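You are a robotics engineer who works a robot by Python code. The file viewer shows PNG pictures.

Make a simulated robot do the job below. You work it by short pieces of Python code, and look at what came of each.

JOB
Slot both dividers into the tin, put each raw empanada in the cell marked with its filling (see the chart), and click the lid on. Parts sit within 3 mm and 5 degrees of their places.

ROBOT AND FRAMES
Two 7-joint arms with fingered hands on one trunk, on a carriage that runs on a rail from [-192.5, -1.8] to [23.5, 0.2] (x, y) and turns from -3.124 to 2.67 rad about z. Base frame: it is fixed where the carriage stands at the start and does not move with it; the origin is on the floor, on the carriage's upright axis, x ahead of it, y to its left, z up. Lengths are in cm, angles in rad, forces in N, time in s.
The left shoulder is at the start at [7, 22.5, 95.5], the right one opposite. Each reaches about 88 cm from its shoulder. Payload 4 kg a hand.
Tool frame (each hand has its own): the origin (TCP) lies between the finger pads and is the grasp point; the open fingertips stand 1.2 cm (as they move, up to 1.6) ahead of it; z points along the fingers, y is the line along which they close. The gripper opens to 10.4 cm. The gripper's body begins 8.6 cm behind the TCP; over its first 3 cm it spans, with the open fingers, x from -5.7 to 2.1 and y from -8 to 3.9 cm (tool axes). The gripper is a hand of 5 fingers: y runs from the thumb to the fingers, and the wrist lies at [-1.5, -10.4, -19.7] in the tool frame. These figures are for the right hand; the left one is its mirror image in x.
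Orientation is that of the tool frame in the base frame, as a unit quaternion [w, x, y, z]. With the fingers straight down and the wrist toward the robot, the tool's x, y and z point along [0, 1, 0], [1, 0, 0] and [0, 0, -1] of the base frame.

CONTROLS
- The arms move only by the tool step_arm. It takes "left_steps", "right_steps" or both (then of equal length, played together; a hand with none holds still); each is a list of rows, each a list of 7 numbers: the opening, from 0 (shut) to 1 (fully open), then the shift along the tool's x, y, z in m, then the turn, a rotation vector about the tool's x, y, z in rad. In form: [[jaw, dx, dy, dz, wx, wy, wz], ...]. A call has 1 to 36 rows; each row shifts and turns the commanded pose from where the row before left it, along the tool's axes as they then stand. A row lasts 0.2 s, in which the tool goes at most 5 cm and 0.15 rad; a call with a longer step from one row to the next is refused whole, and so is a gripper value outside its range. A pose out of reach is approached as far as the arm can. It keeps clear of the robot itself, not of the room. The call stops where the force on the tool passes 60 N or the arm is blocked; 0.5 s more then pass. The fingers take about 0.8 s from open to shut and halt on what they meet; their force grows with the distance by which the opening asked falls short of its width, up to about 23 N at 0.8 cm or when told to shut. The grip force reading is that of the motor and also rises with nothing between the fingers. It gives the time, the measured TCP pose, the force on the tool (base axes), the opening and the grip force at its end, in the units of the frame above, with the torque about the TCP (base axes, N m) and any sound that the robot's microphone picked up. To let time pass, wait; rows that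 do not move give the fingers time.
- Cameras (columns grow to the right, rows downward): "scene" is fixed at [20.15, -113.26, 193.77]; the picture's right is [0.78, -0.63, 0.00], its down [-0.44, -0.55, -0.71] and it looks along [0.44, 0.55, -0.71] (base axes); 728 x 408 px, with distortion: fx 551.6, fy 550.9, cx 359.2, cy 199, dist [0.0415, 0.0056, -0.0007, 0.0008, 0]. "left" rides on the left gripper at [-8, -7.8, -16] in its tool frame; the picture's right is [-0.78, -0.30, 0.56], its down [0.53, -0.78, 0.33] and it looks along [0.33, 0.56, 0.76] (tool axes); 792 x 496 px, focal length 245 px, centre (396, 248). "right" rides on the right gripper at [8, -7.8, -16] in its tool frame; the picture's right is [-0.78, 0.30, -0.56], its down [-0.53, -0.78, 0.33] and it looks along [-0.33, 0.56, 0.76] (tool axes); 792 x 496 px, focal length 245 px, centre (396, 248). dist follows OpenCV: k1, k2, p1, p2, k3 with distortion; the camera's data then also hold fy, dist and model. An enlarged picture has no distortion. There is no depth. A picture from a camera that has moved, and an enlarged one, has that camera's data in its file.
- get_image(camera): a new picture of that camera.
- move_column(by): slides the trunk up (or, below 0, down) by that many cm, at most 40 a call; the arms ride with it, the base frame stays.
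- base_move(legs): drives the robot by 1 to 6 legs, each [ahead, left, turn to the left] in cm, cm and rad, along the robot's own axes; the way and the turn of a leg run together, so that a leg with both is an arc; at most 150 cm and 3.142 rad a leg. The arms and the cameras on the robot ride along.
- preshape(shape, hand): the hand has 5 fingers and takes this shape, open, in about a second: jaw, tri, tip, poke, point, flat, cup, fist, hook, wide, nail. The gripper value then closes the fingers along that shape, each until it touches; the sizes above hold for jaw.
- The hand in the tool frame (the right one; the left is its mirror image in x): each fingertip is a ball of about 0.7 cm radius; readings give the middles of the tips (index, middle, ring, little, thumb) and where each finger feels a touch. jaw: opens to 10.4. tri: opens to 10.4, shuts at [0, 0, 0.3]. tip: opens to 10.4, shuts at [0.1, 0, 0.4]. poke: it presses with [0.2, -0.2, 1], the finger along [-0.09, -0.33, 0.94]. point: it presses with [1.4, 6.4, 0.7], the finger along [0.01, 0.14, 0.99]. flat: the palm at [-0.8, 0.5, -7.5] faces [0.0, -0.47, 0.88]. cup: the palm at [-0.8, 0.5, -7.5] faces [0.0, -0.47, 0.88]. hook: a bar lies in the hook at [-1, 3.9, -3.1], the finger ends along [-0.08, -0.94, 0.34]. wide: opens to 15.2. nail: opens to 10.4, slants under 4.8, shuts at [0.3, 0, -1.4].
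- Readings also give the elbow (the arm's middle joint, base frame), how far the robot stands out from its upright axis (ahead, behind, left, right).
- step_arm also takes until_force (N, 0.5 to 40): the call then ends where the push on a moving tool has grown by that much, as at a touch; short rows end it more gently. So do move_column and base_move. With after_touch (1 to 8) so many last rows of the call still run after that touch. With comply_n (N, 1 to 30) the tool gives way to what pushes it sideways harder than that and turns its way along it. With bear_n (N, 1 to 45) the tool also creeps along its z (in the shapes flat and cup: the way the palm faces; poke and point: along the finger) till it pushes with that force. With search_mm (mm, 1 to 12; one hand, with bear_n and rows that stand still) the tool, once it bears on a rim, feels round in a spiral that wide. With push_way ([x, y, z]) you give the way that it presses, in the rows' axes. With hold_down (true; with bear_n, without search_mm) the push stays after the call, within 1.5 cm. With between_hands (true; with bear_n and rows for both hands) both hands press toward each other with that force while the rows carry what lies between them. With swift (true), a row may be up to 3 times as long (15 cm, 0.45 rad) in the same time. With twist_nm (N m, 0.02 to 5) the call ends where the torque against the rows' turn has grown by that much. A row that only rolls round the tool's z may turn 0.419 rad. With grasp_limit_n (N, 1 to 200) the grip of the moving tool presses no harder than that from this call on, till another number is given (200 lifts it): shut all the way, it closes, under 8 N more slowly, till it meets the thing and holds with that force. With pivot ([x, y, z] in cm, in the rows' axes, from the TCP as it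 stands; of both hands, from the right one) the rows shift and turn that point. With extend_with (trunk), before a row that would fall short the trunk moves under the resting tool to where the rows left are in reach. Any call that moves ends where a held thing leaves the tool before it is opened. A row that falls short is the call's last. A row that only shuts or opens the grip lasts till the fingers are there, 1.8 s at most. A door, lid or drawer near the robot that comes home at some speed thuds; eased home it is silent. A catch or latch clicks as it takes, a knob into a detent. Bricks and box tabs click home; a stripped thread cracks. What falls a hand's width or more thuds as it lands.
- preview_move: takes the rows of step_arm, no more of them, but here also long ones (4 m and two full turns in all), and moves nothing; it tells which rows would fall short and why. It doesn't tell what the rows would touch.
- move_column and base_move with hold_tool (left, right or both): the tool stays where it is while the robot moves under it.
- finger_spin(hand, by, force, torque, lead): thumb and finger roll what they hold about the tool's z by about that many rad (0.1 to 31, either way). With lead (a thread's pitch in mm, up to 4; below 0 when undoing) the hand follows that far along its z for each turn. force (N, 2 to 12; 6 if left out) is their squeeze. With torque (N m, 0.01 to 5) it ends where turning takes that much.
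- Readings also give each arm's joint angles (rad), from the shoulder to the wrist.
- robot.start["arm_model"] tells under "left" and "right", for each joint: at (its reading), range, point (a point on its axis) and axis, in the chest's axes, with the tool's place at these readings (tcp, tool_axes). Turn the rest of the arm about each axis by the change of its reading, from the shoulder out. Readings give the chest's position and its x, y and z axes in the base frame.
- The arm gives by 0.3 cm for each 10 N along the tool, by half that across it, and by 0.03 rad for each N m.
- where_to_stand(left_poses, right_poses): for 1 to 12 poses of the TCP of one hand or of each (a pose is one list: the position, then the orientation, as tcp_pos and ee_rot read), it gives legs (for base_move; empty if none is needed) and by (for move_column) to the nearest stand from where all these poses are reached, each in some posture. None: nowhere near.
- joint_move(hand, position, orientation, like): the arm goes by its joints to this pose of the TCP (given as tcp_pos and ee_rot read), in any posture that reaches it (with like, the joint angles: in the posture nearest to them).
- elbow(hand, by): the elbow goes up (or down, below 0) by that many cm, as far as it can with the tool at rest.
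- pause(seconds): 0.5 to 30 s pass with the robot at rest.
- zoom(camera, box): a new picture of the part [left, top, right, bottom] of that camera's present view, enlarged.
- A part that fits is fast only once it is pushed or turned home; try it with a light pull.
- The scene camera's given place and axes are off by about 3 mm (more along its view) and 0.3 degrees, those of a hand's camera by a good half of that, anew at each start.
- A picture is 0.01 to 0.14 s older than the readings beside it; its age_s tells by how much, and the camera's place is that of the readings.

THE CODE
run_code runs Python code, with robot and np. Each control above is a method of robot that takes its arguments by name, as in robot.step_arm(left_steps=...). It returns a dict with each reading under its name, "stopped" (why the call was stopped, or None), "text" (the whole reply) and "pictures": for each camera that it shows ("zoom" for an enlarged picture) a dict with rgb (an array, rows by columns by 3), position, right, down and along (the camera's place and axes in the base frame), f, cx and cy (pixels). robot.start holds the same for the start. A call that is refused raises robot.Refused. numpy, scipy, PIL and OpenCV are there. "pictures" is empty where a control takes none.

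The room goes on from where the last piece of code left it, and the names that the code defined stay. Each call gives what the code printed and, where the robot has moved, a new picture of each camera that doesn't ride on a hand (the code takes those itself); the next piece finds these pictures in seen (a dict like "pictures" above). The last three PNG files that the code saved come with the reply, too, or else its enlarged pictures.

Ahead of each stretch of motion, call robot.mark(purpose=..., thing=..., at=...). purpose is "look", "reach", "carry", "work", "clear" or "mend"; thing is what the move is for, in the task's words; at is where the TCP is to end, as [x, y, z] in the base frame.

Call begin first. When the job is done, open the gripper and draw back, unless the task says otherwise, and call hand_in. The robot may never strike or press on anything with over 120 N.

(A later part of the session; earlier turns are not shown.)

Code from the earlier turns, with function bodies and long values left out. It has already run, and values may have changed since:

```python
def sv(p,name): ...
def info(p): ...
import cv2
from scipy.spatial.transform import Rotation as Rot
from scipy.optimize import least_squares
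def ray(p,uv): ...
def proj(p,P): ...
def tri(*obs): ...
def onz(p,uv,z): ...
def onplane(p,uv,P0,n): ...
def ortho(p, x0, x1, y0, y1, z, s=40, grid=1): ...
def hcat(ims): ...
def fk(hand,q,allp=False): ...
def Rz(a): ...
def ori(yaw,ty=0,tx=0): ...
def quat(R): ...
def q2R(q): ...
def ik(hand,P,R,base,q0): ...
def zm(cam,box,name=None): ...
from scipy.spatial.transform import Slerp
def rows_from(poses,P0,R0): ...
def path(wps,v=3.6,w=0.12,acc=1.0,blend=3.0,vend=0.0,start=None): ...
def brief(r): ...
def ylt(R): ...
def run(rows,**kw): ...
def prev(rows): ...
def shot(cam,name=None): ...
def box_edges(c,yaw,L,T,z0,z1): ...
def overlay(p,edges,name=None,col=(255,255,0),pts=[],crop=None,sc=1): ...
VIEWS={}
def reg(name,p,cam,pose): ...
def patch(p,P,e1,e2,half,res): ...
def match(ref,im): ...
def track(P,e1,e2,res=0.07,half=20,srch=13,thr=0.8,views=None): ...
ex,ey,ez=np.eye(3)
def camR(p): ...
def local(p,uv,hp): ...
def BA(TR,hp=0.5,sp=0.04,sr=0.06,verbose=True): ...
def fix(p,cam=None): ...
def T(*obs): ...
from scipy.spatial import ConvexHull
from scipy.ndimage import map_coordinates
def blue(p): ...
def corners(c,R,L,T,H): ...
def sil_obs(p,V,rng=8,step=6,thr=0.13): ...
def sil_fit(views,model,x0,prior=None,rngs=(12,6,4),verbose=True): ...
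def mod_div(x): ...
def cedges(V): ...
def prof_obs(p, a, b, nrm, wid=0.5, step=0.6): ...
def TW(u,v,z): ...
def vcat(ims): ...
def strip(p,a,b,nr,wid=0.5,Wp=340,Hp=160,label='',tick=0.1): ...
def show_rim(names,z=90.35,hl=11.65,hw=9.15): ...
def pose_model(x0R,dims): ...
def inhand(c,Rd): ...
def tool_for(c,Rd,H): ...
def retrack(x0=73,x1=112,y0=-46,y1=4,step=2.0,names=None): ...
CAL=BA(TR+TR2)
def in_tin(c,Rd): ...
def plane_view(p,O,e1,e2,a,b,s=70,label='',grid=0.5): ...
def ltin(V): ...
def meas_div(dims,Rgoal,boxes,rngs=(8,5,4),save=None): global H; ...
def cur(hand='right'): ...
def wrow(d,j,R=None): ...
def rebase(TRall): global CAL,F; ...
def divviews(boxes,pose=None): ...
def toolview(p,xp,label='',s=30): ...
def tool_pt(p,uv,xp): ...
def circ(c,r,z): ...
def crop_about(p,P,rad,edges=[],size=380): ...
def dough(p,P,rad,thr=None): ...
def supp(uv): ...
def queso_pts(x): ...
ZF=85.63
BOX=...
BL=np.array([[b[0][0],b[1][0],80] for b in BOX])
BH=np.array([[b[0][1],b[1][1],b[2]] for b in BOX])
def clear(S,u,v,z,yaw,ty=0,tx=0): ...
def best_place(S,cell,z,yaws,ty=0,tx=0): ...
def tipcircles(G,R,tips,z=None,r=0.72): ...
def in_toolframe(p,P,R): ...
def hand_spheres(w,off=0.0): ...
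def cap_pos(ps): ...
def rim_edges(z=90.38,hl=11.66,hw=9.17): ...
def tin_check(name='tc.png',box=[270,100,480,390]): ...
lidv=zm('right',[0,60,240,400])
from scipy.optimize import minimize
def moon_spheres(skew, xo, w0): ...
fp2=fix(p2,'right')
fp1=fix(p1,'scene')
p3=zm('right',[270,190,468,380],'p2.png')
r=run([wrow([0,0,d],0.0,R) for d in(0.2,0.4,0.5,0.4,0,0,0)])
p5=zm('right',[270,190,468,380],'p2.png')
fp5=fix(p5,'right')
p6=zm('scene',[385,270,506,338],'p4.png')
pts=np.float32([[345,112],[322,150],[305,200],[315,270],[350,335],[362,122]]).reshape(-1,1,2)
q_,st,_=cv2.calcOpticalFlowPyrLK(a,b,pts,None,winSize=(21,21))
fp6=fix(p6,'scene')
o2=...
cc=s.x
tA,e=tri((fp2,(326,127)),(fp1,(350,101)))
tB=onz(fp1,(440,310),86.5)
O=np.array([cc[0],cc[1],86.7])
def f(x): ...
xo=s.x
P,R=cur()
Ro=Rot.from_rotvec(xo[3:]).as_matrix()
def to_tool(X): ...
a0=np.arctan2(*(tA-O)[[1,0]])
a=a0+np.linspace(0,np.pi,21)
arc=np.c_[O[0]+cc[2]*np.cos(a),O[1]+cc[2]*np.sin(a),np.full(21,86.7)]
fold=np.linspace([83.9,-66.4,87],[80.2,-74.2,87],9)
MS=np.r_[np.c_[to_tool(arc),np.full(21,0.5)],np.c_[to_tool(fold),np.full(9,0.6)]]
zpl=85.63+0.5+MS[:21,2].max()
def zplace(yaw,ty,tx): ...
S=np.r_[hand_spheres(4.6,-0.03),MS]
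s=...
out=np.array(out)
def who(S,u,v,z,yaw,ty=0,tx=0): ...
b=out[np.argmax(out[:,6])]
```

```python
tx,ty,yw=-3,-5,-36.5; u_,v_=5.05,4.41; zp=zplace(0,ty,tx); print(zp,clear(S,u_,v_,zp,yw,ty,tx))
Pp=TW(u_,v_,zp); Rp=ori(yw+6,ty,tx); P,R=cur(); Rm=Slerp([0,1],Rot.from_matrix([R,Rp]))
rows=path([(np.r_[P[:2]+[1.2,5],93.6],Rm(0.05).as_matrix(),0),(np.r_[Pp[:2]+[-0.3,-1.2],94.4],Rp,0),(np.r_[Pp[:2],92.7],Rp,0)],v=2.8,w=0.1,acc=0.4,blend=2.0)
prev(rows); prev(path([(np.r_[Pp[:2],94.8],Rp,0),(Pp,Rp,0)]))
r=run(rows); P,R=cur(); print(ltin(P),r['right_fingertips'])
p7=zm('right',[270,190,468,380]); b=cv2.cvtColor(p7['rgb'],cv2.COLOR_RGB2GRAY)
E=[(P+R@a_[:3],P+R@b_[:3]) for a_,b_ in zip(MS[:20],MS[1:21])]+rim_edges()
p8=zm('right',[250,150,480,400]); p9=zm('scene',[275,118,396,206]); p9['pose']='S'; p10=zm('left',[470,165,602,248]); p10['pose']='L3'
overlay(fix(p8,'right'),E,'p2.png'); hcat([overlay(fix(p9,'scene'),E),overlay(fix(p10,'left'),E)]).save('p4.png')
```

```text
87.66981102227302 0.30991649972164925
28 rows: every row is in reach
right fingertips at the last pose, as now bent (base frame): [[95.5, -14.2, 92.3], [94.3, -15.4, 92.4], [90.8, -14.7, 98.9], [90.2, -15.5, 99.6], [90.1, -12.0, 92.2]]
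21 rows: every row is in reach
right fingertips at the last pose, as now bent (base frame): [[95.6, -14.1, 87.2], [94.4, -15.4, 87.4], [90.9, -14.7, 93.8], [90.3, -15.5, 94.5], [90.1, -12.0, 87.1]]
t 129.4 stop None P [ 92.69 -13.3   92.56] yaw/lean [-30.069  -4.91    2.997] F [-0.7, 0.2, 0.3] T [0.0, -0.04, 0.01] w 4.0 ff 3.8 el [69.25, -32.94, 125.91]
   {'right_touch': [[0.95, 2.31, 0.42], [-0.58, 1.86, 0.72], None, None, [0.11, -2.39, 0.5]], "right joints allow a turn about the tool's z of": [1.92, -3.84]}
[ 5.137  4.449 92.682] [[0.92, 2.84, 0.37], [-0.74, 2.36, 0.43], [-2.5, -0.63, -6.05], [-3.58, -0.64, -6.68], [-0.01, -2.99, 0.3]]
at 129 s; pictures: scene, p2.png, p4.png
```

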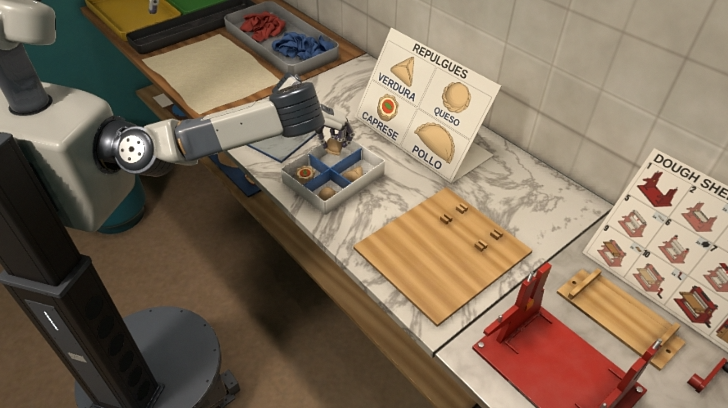

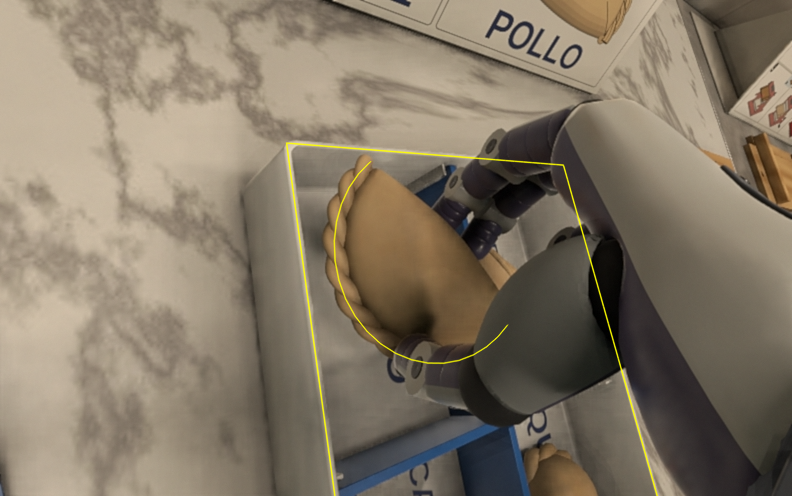

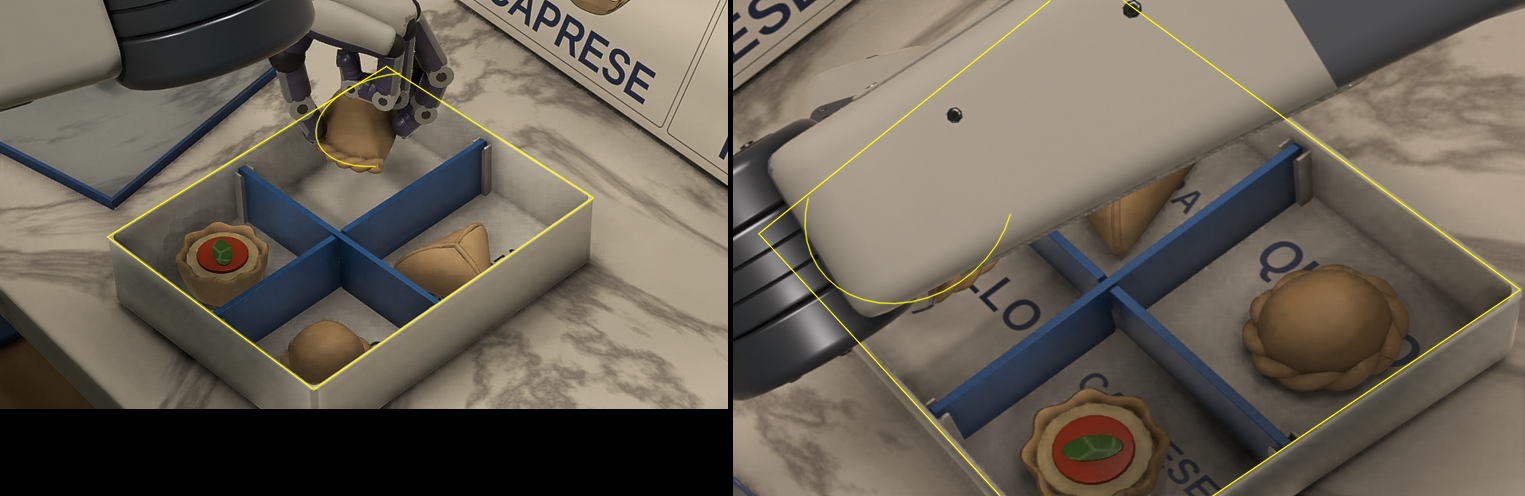

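```python
Pp=TW(5.05,4.45,zp-0.35)
r=run(path([(Pp+[0,0,4.6],Rp,0),(Pp,Rp,0)],v=0.4,acc=0.2,blend=0.3),until_force=1.5); P,R=cur(); print(ltin(P),zp,r['right_fingertips'])
p8=zm('right',[250,150,480,400]); p9=zm('scene',[275,118,396,206]); p9['pose']='S'
overlay(fix(p8,'right'),rim_edges(),'p2.png'); overlay(fix(p9,'scene'),rim_edges(),'p4.png')
```

```text
t 133.0 stop stopped in row 15 (right hand): the force on the tool changed by as much as was asked; the commanded pose now lies on the row's line, as far along as the tool got P [ 92.62 -13.53  87.52] yaw/lean [-30.47   -4.914   3.269] F [-0.1, -0.2, 0.2] T [0.02, 0.05, -0.01] w 3.99 ff 3.5 el [70.87, -31.14, 124.97]
   {'right_touch': [[0.98, 2.28, 0.46], [-0.65, 1.77, 0.66], None, None, [0.22, -2.36, 0.46]], "right joints allow a turn about the tool's z of": [1.396, -2.793], 'stopped in row 15 (right hand)': "the force on the tool changed by as much as was asked; the commanded pose now lies on the row's line, as far along as the tool got"}
[ 5.134  4.306 87.7  ] 87.66981102227302 [[0.92, 2.84, 0.37], [-0.74, 2.36, 0.43], [-2.5, -0.63, -6.05], [-3.58, -0.64, -6.68], [-0.01, -2.99, 0.3]]
at 133 s; pictures: scene, p2.png, p4.png
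```

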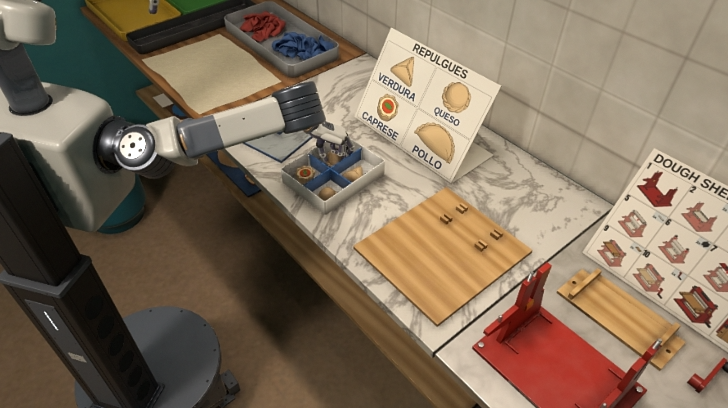

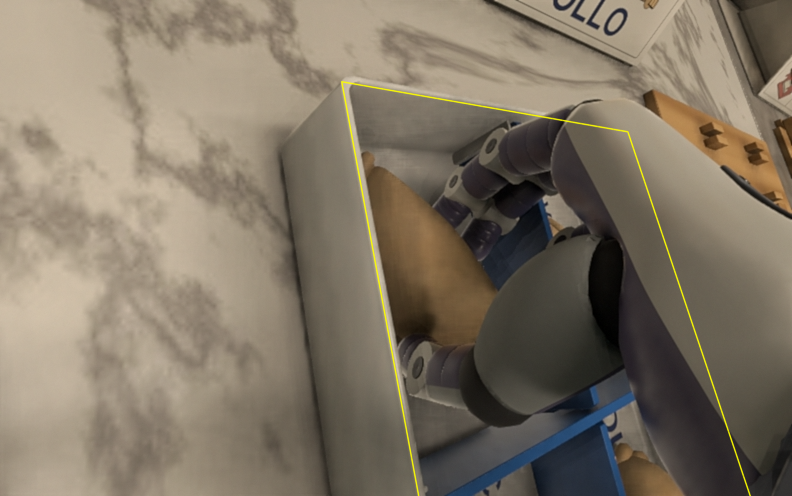

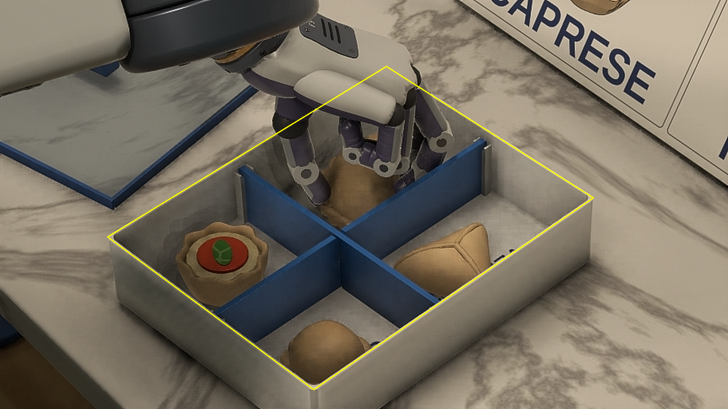

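```python
P,R=cur()
robot.mark(purpose='clear',thing='pollo empanada',at=list(P+[0,0,5.5]))
r=run([wrow([0,0,0],0.465,R),wrow([0,0,0],0.465,R),wrow([0,0,0.3],0.465,R),wrow([0,0,0.8],0.465,R),wrow([0,0,1.3],0.465,R),wrow([0,0,1.6],0.465,R),wrow([0,0,1.4],0.465,R)])
p8=zm('right',[250,150,480,400]); p9=zm('scene',[275,118,396,206]); p9['pose']='S'
hcat([overlay(fix(p8,'right'),rim_edges()),overlay(fix(p9,'scene'),rim_edges())]).save('p4.png')
F={n:fix(p) for n,p in VIEWS.items()}
print('far+y',T(('z9',(313,38)),('lz4',(192,269)),('a2',(461,21))))
print('far-y',T(('z9',(657,196)),('lz4',(412,27)),('a2',(711,318))))
print('near-y',T(('z9',(416,391)),('lz4',(597,186)),('a2',(460,475))))
print('near+y',T(('z9',(65,213)),('lz4',(317,467)),('a2',(90,89))))
print('near-y bottom',T(('z9',(417,402)),('a2',(460,485))))
print('handle top',T(('z9',(311,138)),('a2',(426,143))),T(('z9',(293,150)),('a2',(403,149))),T(('z9',(422,191)),('a2',(524,254))),T(('z9',(406,203)),('a2',(503,264))))
print('handle bottom',T(('z9',(408,231)),('a2',(503,280))),T(('z9',(296,178)),('a2',(402,170))))
vcat([crop_about(F['a2'],np.array([79.7,-3.4,86]),3,size=500),crop_about(F['z9'],np.array([73,19,86]),3,size=500)]).save('lc.png')
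```

```text
t 135.4 stop None P [ 92.49 -13.61  92.96] yaw/lean [-30.564  -4.871   3.431] F [1.0, -0.9, 0.3] T [-0.03, -0.01, 0.02] w 4.81 ff 0.1 el [69.37, -32.85, 126.21]
   {"right joints allow a turn about the tool's z of": [1.92, -3.84]}
far+y (array([92.078, 25.26 , 85.923]), array([0.052, 0.111, 0.059]))
far-y (array([98.741,  2.117, 85.528]), array([0.082, 0.083, 0.036]))
near-y (array([80.18 , -2.948, 85.584]), array([0.056, 0.182, 0.162]))
near+y (array([73.557, 19.977, 86.081]), array([0.014, 0.107, 0.121]))
near-y bottom (array([80.12 , -3.16 , 85.083]), array([0.019, 0.019]))
handle top (array([85.736, 14.959, 88.076]), array([0.038, 0.038])) (array([84.456, 14.658, 88.081]), array([0.022, 0.022])) (array([87.859,  7.633, 87.93 ]), array([0.028, 0.028])) (array([86.484,  7.104, 88.124]), array([0.082, 0.082]))
handle bottom (array([86.632,  7.194, 86.234]), array([0.088, 0.088])) (array([84.496, 14.785, 86.151]), array([0.026, 0.026]))
at 135 s; pictures: scene, p4.png, lc.png
```

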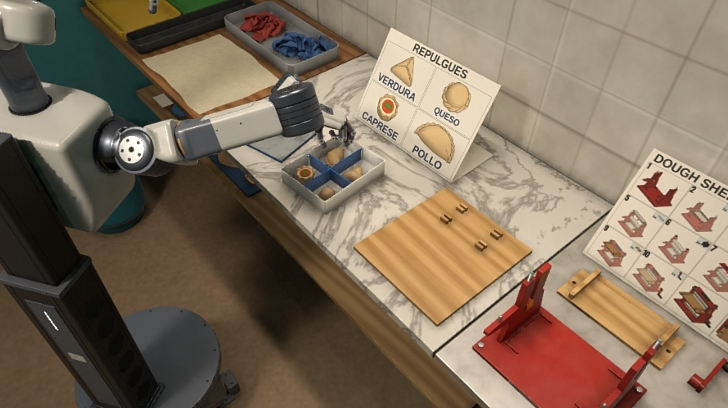

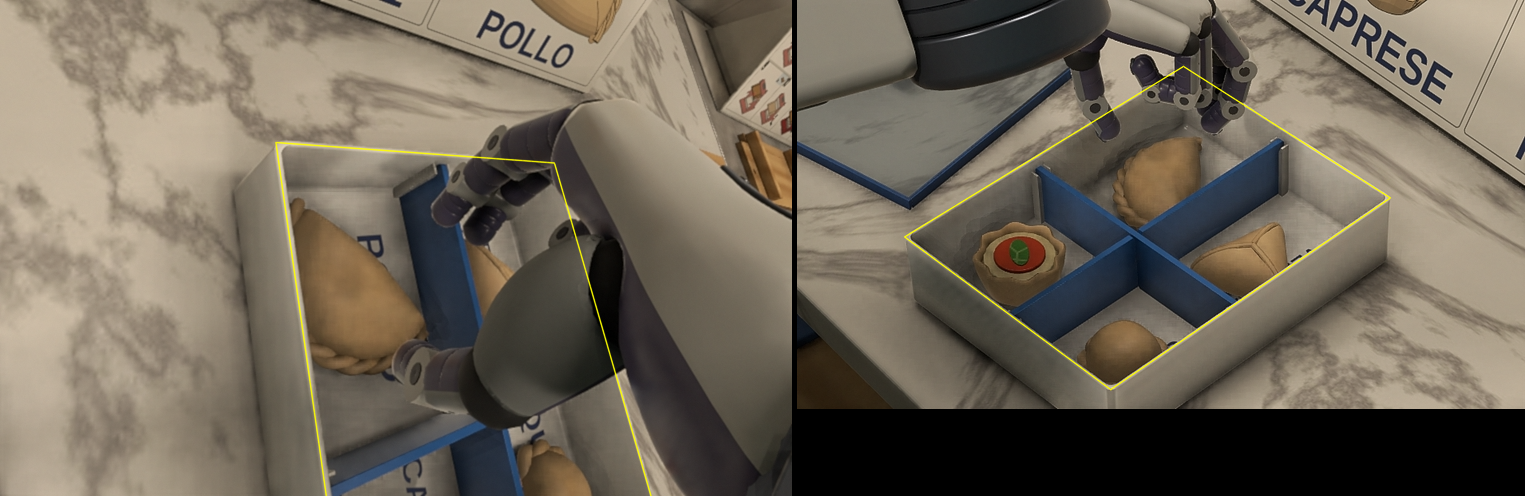

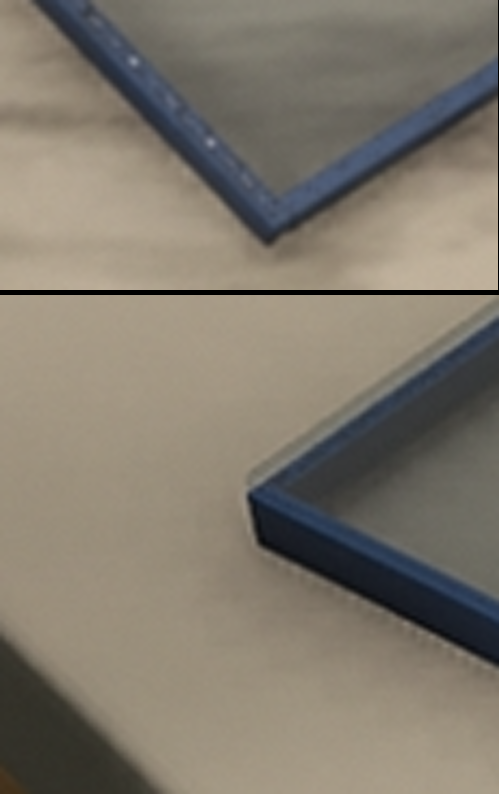

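```python
sil_obs_solid=sil_obs
def sil_obs_thin(p,V,rng=8,step=6,thr=0.12):
    B=blue(p); uv=proj(p,V); h=ConvexHull(uv).vertices; out=[]; Hh,Ww=B.shape; img=p['rgb'].astype(float)
    for i,j in zip(h,np.roll(h,-1)):
        a,b=uv[i],uv[j]; l=np.linalg.norm(b-a)
        if l<40 or l>5000: continue
        t=(b-a)/l; n=np.array([t[1],-t[0]])
        if n@(a-uv.mean(0))<0: n=-n
        for s in np.arange(8,l-7,step):
            q=a+t*s; k=np.arange(-rng-3,rng+3.01,0.25); pts=q+k[:,None]*n
            if pts.min()<1 or pts[:,0].max()>Ww-2 or pts[:,1].max()>Hh-2: continue
            v=map_coordinates(B,[pts[:,1],pts[:,0]],order=1); ins=v.max(); outv=np.median(v[-6:])
            if ins<thr or outv>0.02: continue
            m=(ins+outv)/2; c=np.where((v[:-1]>m)&(v[1:]<=m))[0]
            if len(c)!=1: continue
            c=c[0]; rgb=np.stack([map_coordinates(img[...,ch],[pts[:,1],pts[:,0]],order=1) for ch in range(3)],1)
            i0,i1=max(c-7,0),min(c+9,len(k)-1); ax=rgb[i1]-rgb[i0]; w=(rgb[i0:i1+1]-rgb[i0])@ax/(ax@ax+1e-9)
            out.append((i,j,q+(k[i1]-0.25*np.trapezoid(np.clip(w,0,1)))*n))
    return out
def mod_box(x): return corners(x[:3],Rz(np.radians(x[3])),x[4],x[5],x[6])
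sil_obs=sil_obs_thin
vl=[F['z9'],F['lz4'],F['a2'],F['l2_1'],F['l2_0'],fix(lidv,'right')]
xlid=sil_fit(vl,mod_box,[86.14,11.07,85.4,106.1,24.1,19.25,0.8],rngs=(8,5,3)); print(xlid)
sil_obs=sil_obs_solid
xh=sil_fit([F['z9'],F['lz4'],F['a2'],F['l2_1']],mod_box,[86.14,11.07,87.1,106.1,8,1.5,2.0],rngs=(8,5,3)); print(xh)
E=cedges(mod_box(xlid))+cedges(mod_box(xh))
overlay(F['a2'],E,'l1.png'); overlay(F['z9'],E,'l2.png')
now=zm('scene',[212,96,333,164]); now['pose']='S'; l3=zm('right',[0,0,260,330]); 
hcat([overlay(fix(now,'scene'),E),overlay(fix(l3,'right'),E)]).save('l3.png')
```

```text
[('z9', 163, 0.19), ('lz4', 160, 0.08), ('a2', 208, 0.19), ('l2_1', 146, 0.09), ('l2_0', 195, 0.11), (None, 102, 0.54)] sd [0.006 0.006 0.009 0.02  0.011 0.014 0.019]
[ 86.144  11.164  85.36  105.454  24.379  19.343   0.734]
[('z9', 50, 0.14), ('lz4', 44, 0.16), ('a2', 45, 0.07), ('l2_1', 34, 0.18)] sd [0.016 0.026 0.031 0.164 0.03  0.028 0.041]
[ 86.12   11.148  87.161 105.386   7.82    1.415   1.899]
at 135 s; pictures: l1.png, l2.png, l3.png
```

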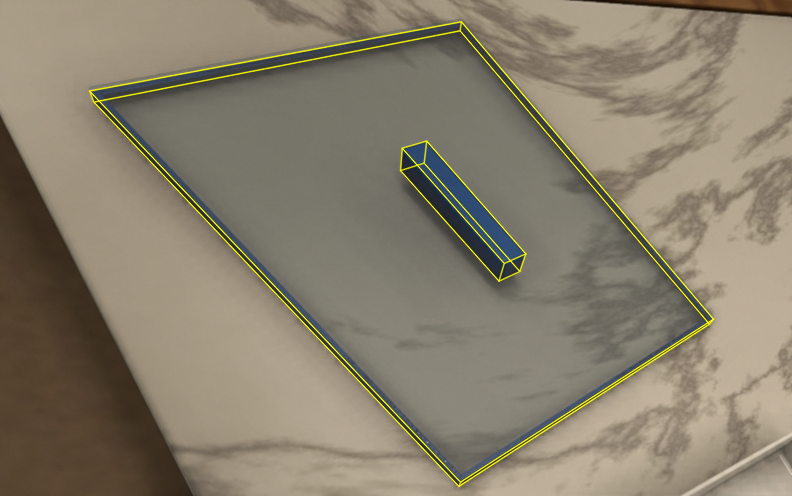

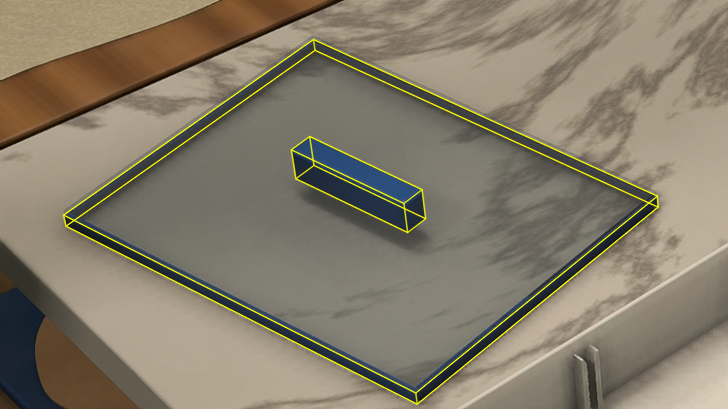

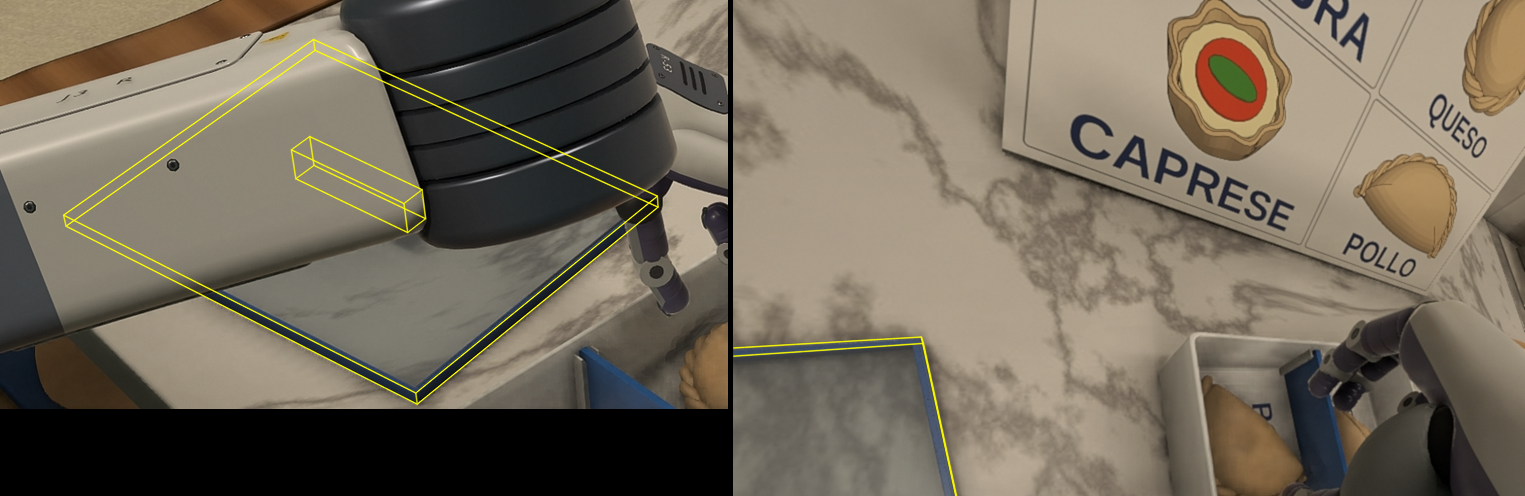

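```python
Gl=np.array([86.135,11.16,87.45]); Rlid=ori(15.45)
P,R=cur(); Rm=Slerp([0,1],Rot.from_matrix([R,Rlid]))
wps=[(P+[-0.7,3,1.0],Rm(0.1).as_matrix(),0.45),(Gl+[0.3,-1.5,6],Rm(0.95).as_matrix(),0.35),(Gl+[0,0,2.8],Rlid,0.35)]
rows=path(wps,v=3.6,blend=2.0); prev(rows)
Pl=TW(0,0,87.45+90.4-85.73)
prev(path(wps+[(Gl,Rlid,0),(Gl+[0,0,8],Rlid,0),(Pl+[0,0,3],ori(96),0),(Pl-[0,0,1],ori(96),0)],v=4.5,w=0.14,blend=1.0))
```

```text
11 rows: every row is in reach
right fingertips at the last pose, as now bent (base frame): [[89.0, 12.9, 89.7], [89.5, 11.3, 89.7], [86.3, 8.6, 95.6], [86.5, 7.5, 96.3], [83.2, 10.3, 89.8]]
24 rows: every row is in reach
right fingertips at the last pose, as now bent (base frame): [[86.9, -15.3, 90.7], [88.6, -15.1, 90.7], [90.7, -18.7, 96.6], [91.8, -18.7, 97.2], [88.4, -21.5, 90.8]]
at 135 s; pictures: scene
```

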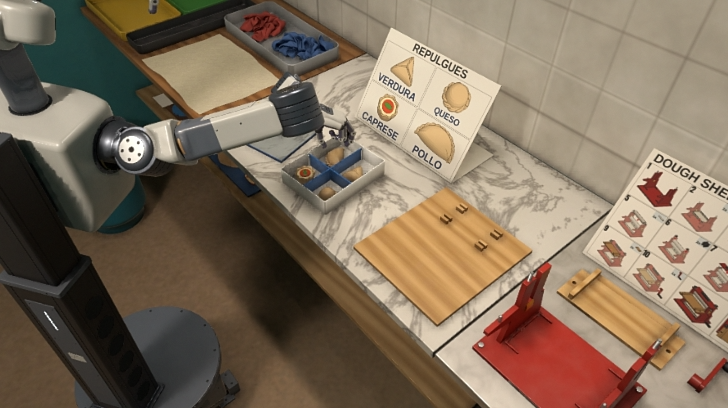

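```python
robot.mark(purpose='reach',thing='lid',at=list(Gl))
r=run(rows); print(cur()[0],r['right_joint angles'])
l4=zm('right',[270,190,468,380]); overlay(fix(l4,'right'),E,'l1.png')
t5=zm('scene',[275,128,396,216]); t5['pose']='S'; t6=zm('left',[470,165,612,265]); t6['pose']='L3'
hcat([overlay(fix(t5,'scene'),rim_edges()),overlay(fix(t6,'left'),rim_edges())]).save('l2.png'); shot('right','l3.png')
```

```text
t 137.9 stop None P [86.44 11.21 90.08] yaw/lean [15.205 -0.096 -0.504] F [0.1, 0.2, 0.8] T [0.02, -0.01, 0.03] w 3.83 ff 0.1 el [73.94, -19.1, 128.0]
   {"right joints allow a turn about the tool's z of": [0.524, -0.698]}
[86.447 11.221 90.123] [-1.065, 2.407, 0.661, 1.909, 0.99, -0.913, 1.761]
at 138 s; pictures: scene, l1.png, l2.png, l3.png
```

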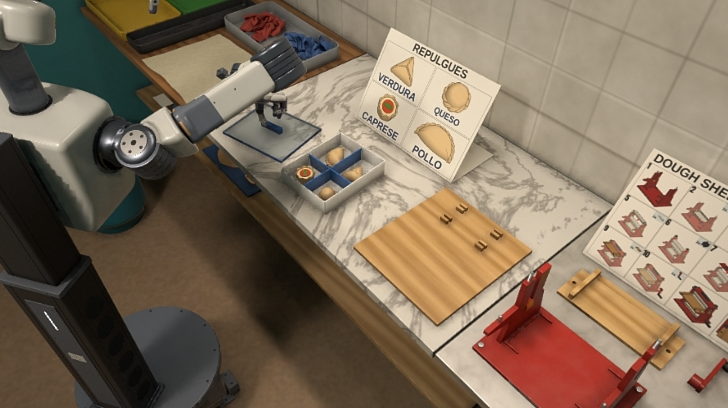

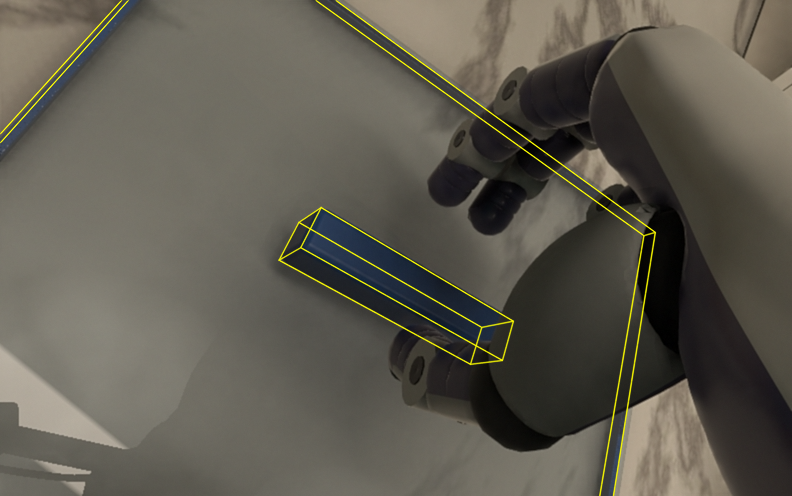

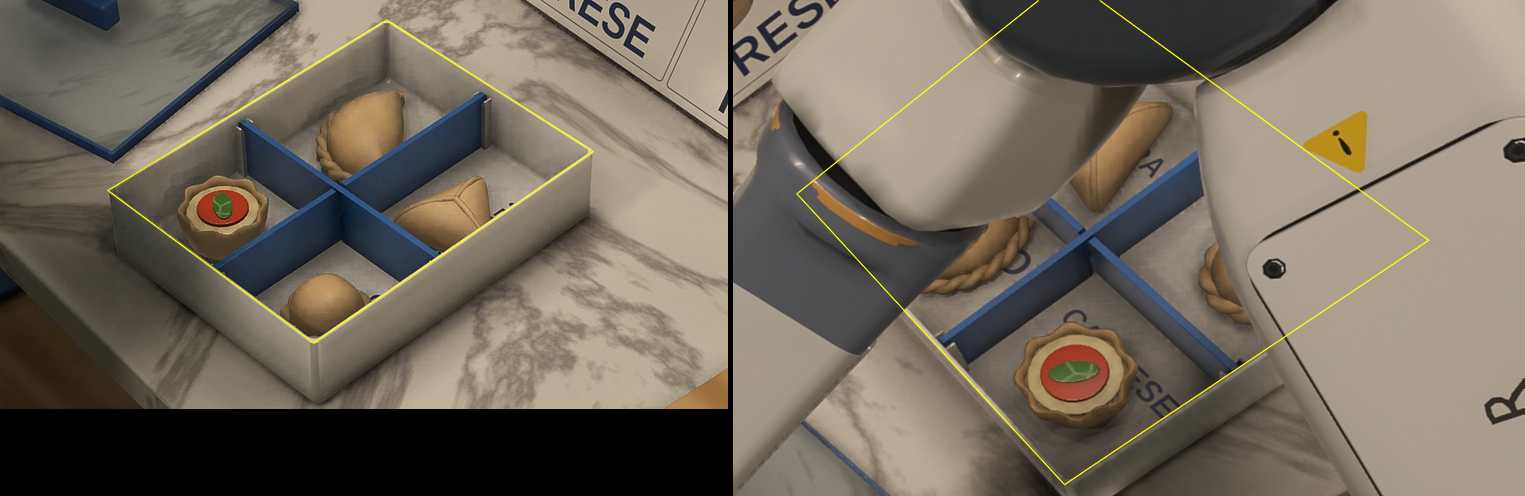

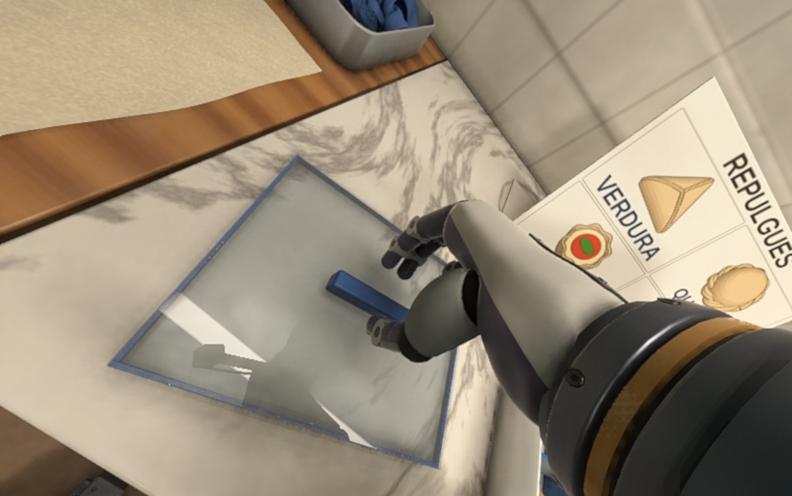

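```python
r=run(path([(Gl+[0,0,1.7],Rlid,0.35),(Gl,Rlid,0.35)],v=0.8,acc=0.4,blend=0.5),until_force=2.5); print(cur()[0])
r=run([[0.2,0,0,0,0,0,0],[0.0,0,0,0,0,0,0]],grasp_limit_n=18); print(r['right_fingertips'],cur()[0])
P,R=cur(); Rtl=Rz(np.radians(186.0)); H=inhand(xlid[:3],Rz(np.radians(105.45)))
Ph,Rh=tool_for(TW(0,0,90.4+1.2+0.365),Rtl,H); print(Ph,ylt(Rh))
Rm=Slerp([0,1],Rot.from_matrix([R,Rh]))
wl=[(P+[0,0,3.5],R,0),(P+[0.1,-1.5,8.0],Rm(0.03).as_matrix(),0),(Ph+[0,1,1.6],Rm(0.98).as_matrix(),0),(Ph,Rh,0)]
rows=path(wl,v=2.6,w=0.1,acc=0.5,blend=2.0); prev(rows)
```

```text
t 139.5 stop None P [85.95 11.11 87.51] yaw/lean [15.687 -0.113  0.23 ] F [1.2, 0.6, 0.1] T [0.02, -0.05, 0.0] w 3.83 ff 0.0 el [74.57, -18.4, 126.54]
   {"right joints allow a turn about the tool's z of": [0.349, -0.873]}
[85.915 11.13  87.524]
t 141.8 stop None P [85.94 11.11 87.51] yaw/lean [15.848 -0.183  0.138] F [0.0, 0.5, 0.1] T [-0.01, -0.02, 0.03] w 1.3 ff 18.2 el [74.57, -18.4, 126.54]
   {'left_mean force': [0.16, -0.1, -0.07], 'right_mean force': [0.05, -0.01, 0.13], 'right_touch': [[0.9, 0.75, 0.26], [-0.93, 0.74, 0.42], None, None, [-0.03, -0.77, 0.26]], "right joints allow a turn about the tool's z of": [0.349, -0.873]}
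[[0.78, 1.28, 0.26], [-0.97, 1.33, 0.32], [-2.49, -0.71, -6.15], [-3.6, -0.72, -6.66], [-0.01, -1.3, 0.25]] [85.914 11.132 87.521]
[ 88.03  -18.549  94.126] [96.351 -0.196  0.243]
22 rows: every row is in reach
right fingertips at the last pose, as now bent (base frame): [[87.1, -17.4, 93.7], [88.7, -17.2, 93.6], [90.5, -19.1, 100.1], [91.6, -18.9, 100.7], [88.1, -19.9, 93.6]]
at 142 s; pictures: scene
```

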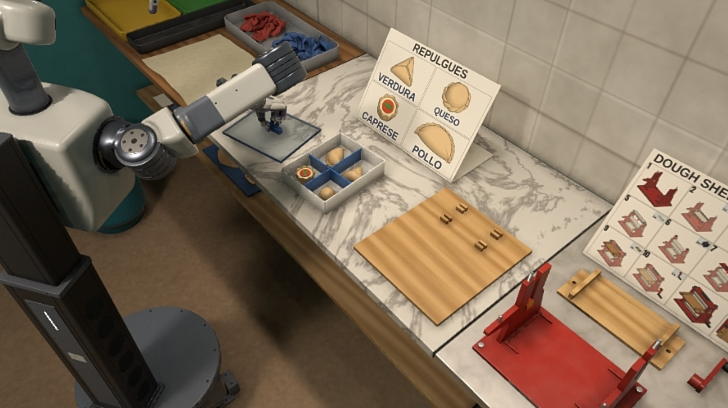

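```python
robot.mark(purpose='carry',thing='lid',at=list(TW(0,0,92.2)))
r=run(path([(P+[0,0,4.0],R,0)],v=1.4,acc=0.5))
DLID=tuple(xlid[4:7]); sil_obs=sil_obs_thin; POSE=None
BXD=[('right',[60,110,330,400]),('right',[230,110,480,300]),('right',[100,330,470,496]),('scene',[205,88,340,164])]
c_,Rd,vs=meas_div(DLID,Rz(np.radians(105.45)),BXD,rngs=(20,10,6,4))
E=cedges(pose_model(Rd,DLID)(np.r_[c_,0,0,0])); f_=shot('right'); overlay(fix(f_,'right'),E,'l1.png'); overlay(vs[3],E,'l2.png')
```

```text
t 143.3 stop None P [86.01 10.99 91.56] yaw/lean [15.779 -0.252  0.047] F [-1.4, 0.2, -1.9] T [0.0, -0.03, -0.03] w 1.23 ff 17.9 el [73.67, -19.54, 128.53]
   {'right_touch': [[0.89, 0.84, 0.25], [-0.95, 0.84, 0.41], None, None, [0.0, -0.72, 0.34]], "right joints allow a turn about the tool's z of": [0.698, -0.698]}
[('right', 101, 0.13), ('right', 120, 0.25), ('right', 55, 0.28), ('scene', 131, 0.58)] sd [0.007 0.008 0.013 0.082 0.086 0.037]
shift in hand [-0.219 -0.054  0.082] [-0.517  1.289 -2.909]
centre in tin [ 0.965 29.342 89.45 ] bottom 89.08261270889533 rot err (tin axes) [-0.455  1.401 -3.008]
at 143 s; pictures: scene, l1.png, l2.png
```

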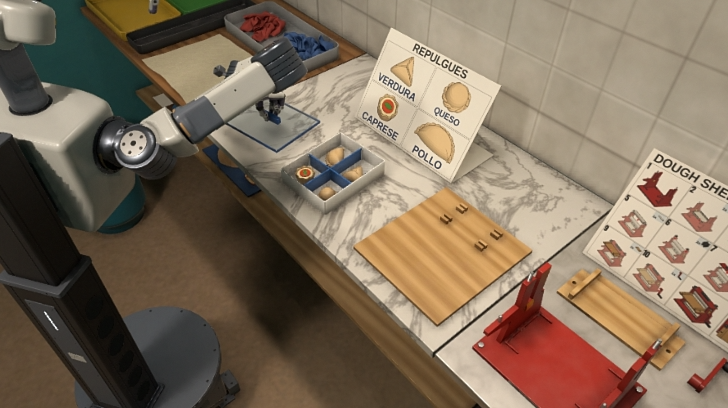

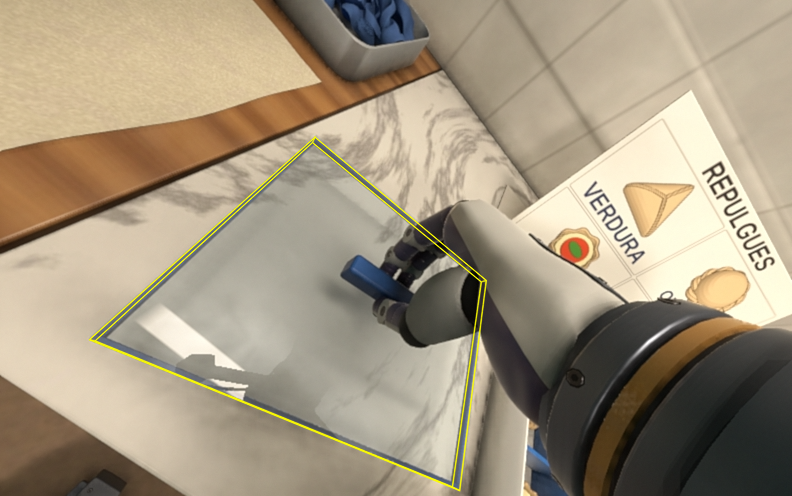

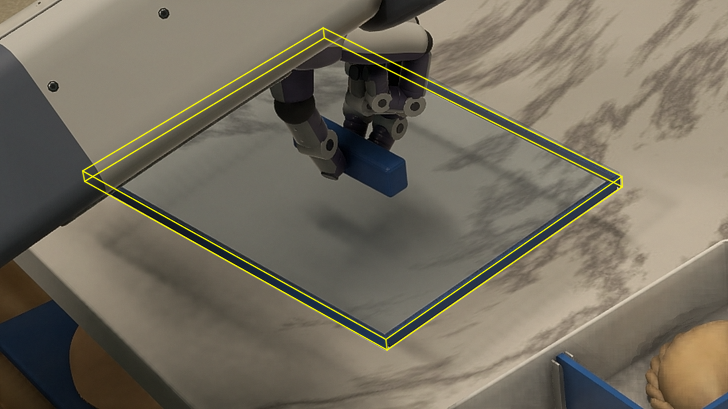

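```python
P,R=cur(); Ph,Rh=tool_for(TW(0,0,90.4+1.0+0.365),Rtl,H); print(Ph,ylt(Rh))
Rm=Slerp([0,1],Rot.from_matrix([R,Rh]))
wl=[(P+[0.1,-0.8,3.8],Rm(0.02).as_matrix(),0),(Ph+[0,1,1.6],Rm(0.98).as_matrix(),0),(Ph,Rh,0)]
rows=path(wl,v=2.6,w=0.1,acc=0.5,blend=1.6); prev(rows)
r=run(rows); print(r['right_joint angles'])
R9=shot('right','l1.png'); reg('R9',R9,'right','R9')
BXD=[('right',[60,110,330,400]),('right',[230,110,480,300]),('right',[100,330,470,496]),('scene',[272,118,403,206]),('left',[462,160,614,262])]
c_,Rd,vs=meas_div(DLID,Rtl,BXD,rngs=(12,6,4))
E=cedges(pose_model(Rd,DLID)(np.r_[c_,0,0,0]))+rim_edges(); hcat([overlay(vs[3],E),overlay(vs[4],E)]).save('l2.png')
```

```text
[ 88.024 -18.374  93.844] [99.257 -0.086  1.63 ]
21 rows: every row is in reach
right fingertips at the last pose, as now bent (base frame): [[86.9, -17.1, 93.4], [88.8, -16.9, 93.3], [90.5, -18.5, 100.2], [91.7, -18.4, 100.6], [88.1, -19.5, 93.3]]
t 147.9 stop None P [ 87.94 -18.25  93.6 ] yaw/lean [99.292 -0.158  1.941] F [-0.1, -0.6, -0.9] T [0.0, 0.0, -0.01] w 1.28 ff 18.2 el [62.03, -42.05, 113.73]
   {'right_touch': [[0.81, 0.78, 0.22], [-0.94, 0.71, 0.44], None, None, [-0.1, -0.83, 0.25]], "right joints allow a turn about the tool's z of": [4.538, -1.92]}
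[-0.398, 1.475, 0.386, 1.484, 2.142, -1.356, -1.337]
[('right', 47, 0.13), ('right', 118, 0.11), ('right', 34, 7.16), ('scene', 115, 1.25), ('left', 188, 0.64)] sd [0.005 0.008 0.007 0.091 0.065 0.038]
shift in hand [ 0.104 -0.183  0.034] [0.014 1.22  1.457]
centre in tin [ 0.075  0.063 91.491] bottom 91.12437236482978 rot err (tin axes) [0.35  1.179 1.623]
at 148 s; pictures: scene, l1.png, l2.png
```

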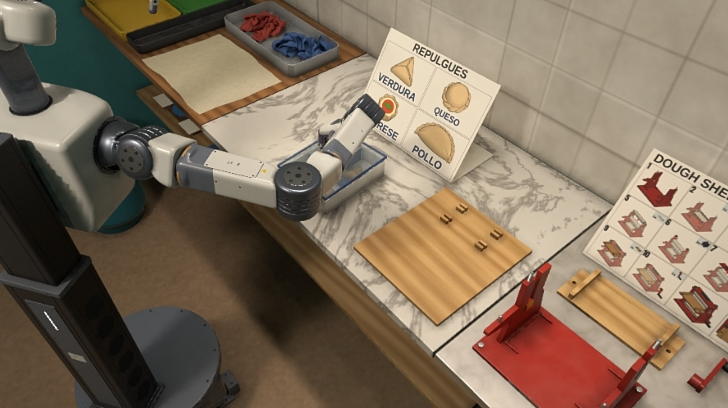

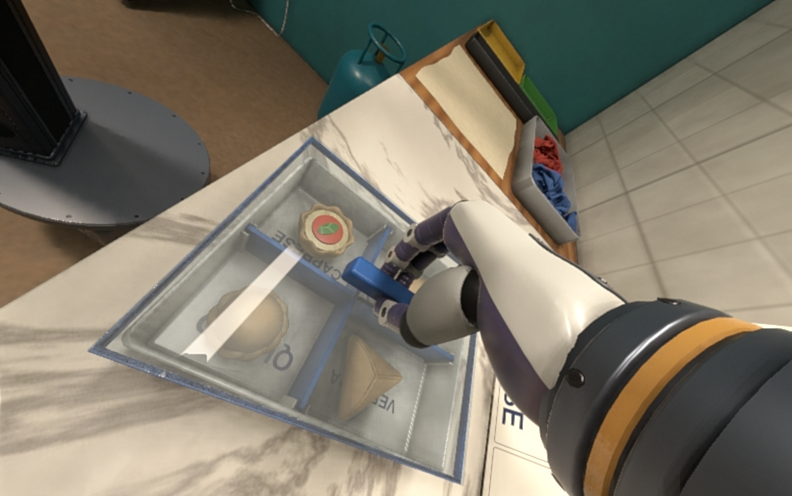

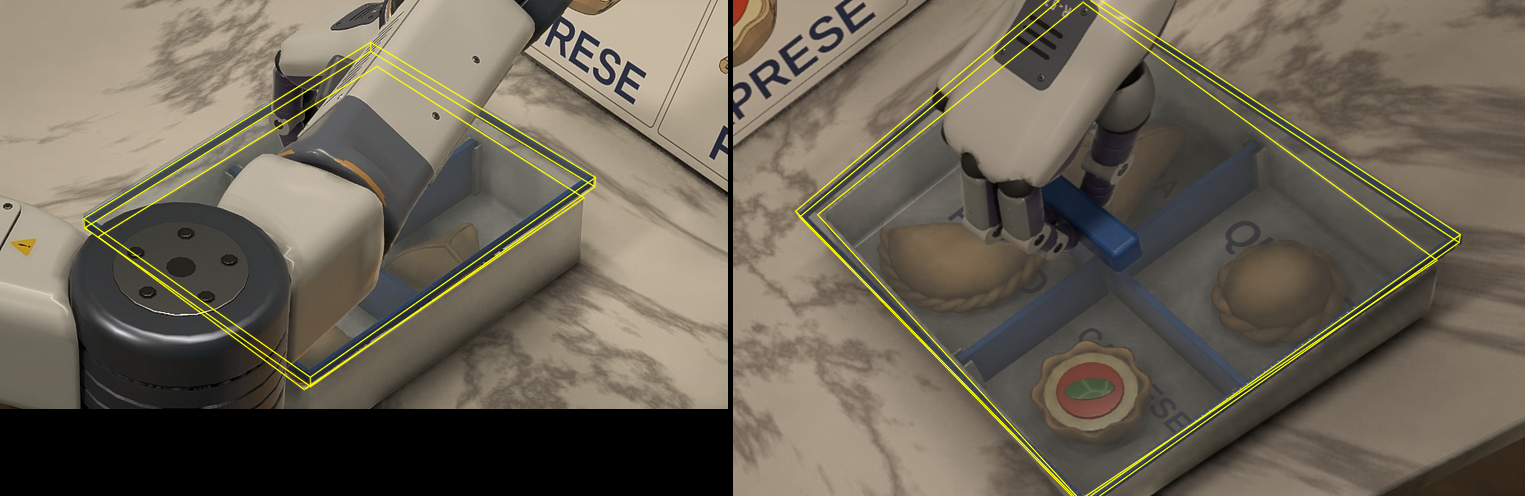

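```python
def localize(views,tag):
    # correct this right-hand pose against the marble's pattern
    ref={n:F[n] for n in('z6','lz1','a1','d2','c7','z4','z7','lz2','r5_1','l2_0','l2_1','l2_2','a3')}
    vv={}
    for i,p in enumerate(views): p['name']=f'{tag}_{i}'; p['cam']='right'; p['pose']=tag; p['gray']=cv2.cvtColor(p['rgb'],cv2.COLOR_RGB2GRAY).astype(np.float32); vv[p['name']]=p
    CAL['pose'].pop(tag,None); obs=[]
    for x_ in np.arange(73,110,1.6):
        for y_ in np.arange(-42,10,1.6):
            l=ltin(np.array([x_,y_,0]))
            if abs(l[0])<13 and abs(l[1])<10.5: continue
            Pw=np.array([x_,y_,CAL['table']])
            for n,p in vv.items():
                q=fix(p); o=patch(q,Pw,ex,ey,16+7,0.06)
                if o is None: continue
                best=None
                for rn,rp in ref.items():
                    a=patch(rp,Pw,ex,ey,16+7,0.06)
                    if a is None or a[0][7:-7,7:-7].std()<2: continue
                    m_=match(a[0][7:-7,7:-7],o[0])
                    if m_ and m_[0]>0.82 and(best is None or m_[0]>best[0]): best=m_
                if best: obs.append((n,Pw,proj(q,Pw+0.06*(best[1][0]*ex+best[1][1]*ey))))
    def f(e):
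        CAL['pose'][tag]=e; q={n:fix(p) for n,p in vv.items()}
        return np.r_[np.concatenate([(onz(q[n],uv,Pw[2])-Pw)[:2]/0.02 for n,Pw,uv in obs]),e/[.15,.15,.15,.15,.15,.15]]
    s=least_squares(f,np.zeros(6),loss='cauchy'); CAL['pose'][tag]=s.x; print(len(obs),'pose fix',s.x,'res',np.median(abs(s.fun))*0.02)
localize([shot('right'),zm('right',[0,290,330,496]),zm('right',[280,60,500,240])],'R9')
POSE='R9'
BXD=[('right',[70,230,260,400]),('right',[230,120,430,260]),('right',[240,380,480,496]),('scene',[272,118,403,206]),('left',[462,160,614,262])]
c_,Rd,vs=meas_div(DLID,Rtl,BXD,rngs=(12,6,4))
m=pose_model(Rd,DLID); print('left+scene only',sil_fit(vs[3:],m,np.r_[c_,0,0,0],rngs=(6,4))-np.r_[c_,0,0,0])
E=cedges(m(np.r_[c_,0,0,0])); hcat([overlay(vs[0],E),overlay(vs[2],E)]).save('l2.png')
```

```text
46 pose fix [-0.003  0.039 -0.121  0.064  0.11   0.134] res 0.007447330327607915
[('right', 28, 0.28), ('right', 152, 0.14), ('right', 149, 0.09), ('scene', 117, 0.26), ('left', 183, 2.15)] sd [0.003 0.002 0.003 0.045 0.032 0.012]
shift in hand [-0.012  0.086  0.03 ] [-0.437  0.248  0.086]
centre in tin [ 0.072  0.149 91.521] bottom 91.15430419480313 rot err (tin axes) [-0.055  1.477  1.704]
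[('scene', 116, 0.29), ('left', 183, 0.28)] sd [0.008 0.007 0.011 0.106 0.066 0.057]
left+scene only [-0.139 -0.066  0.077  0.291 -0.37   0.02 ]
at 148 s; pictures: l2.png
```

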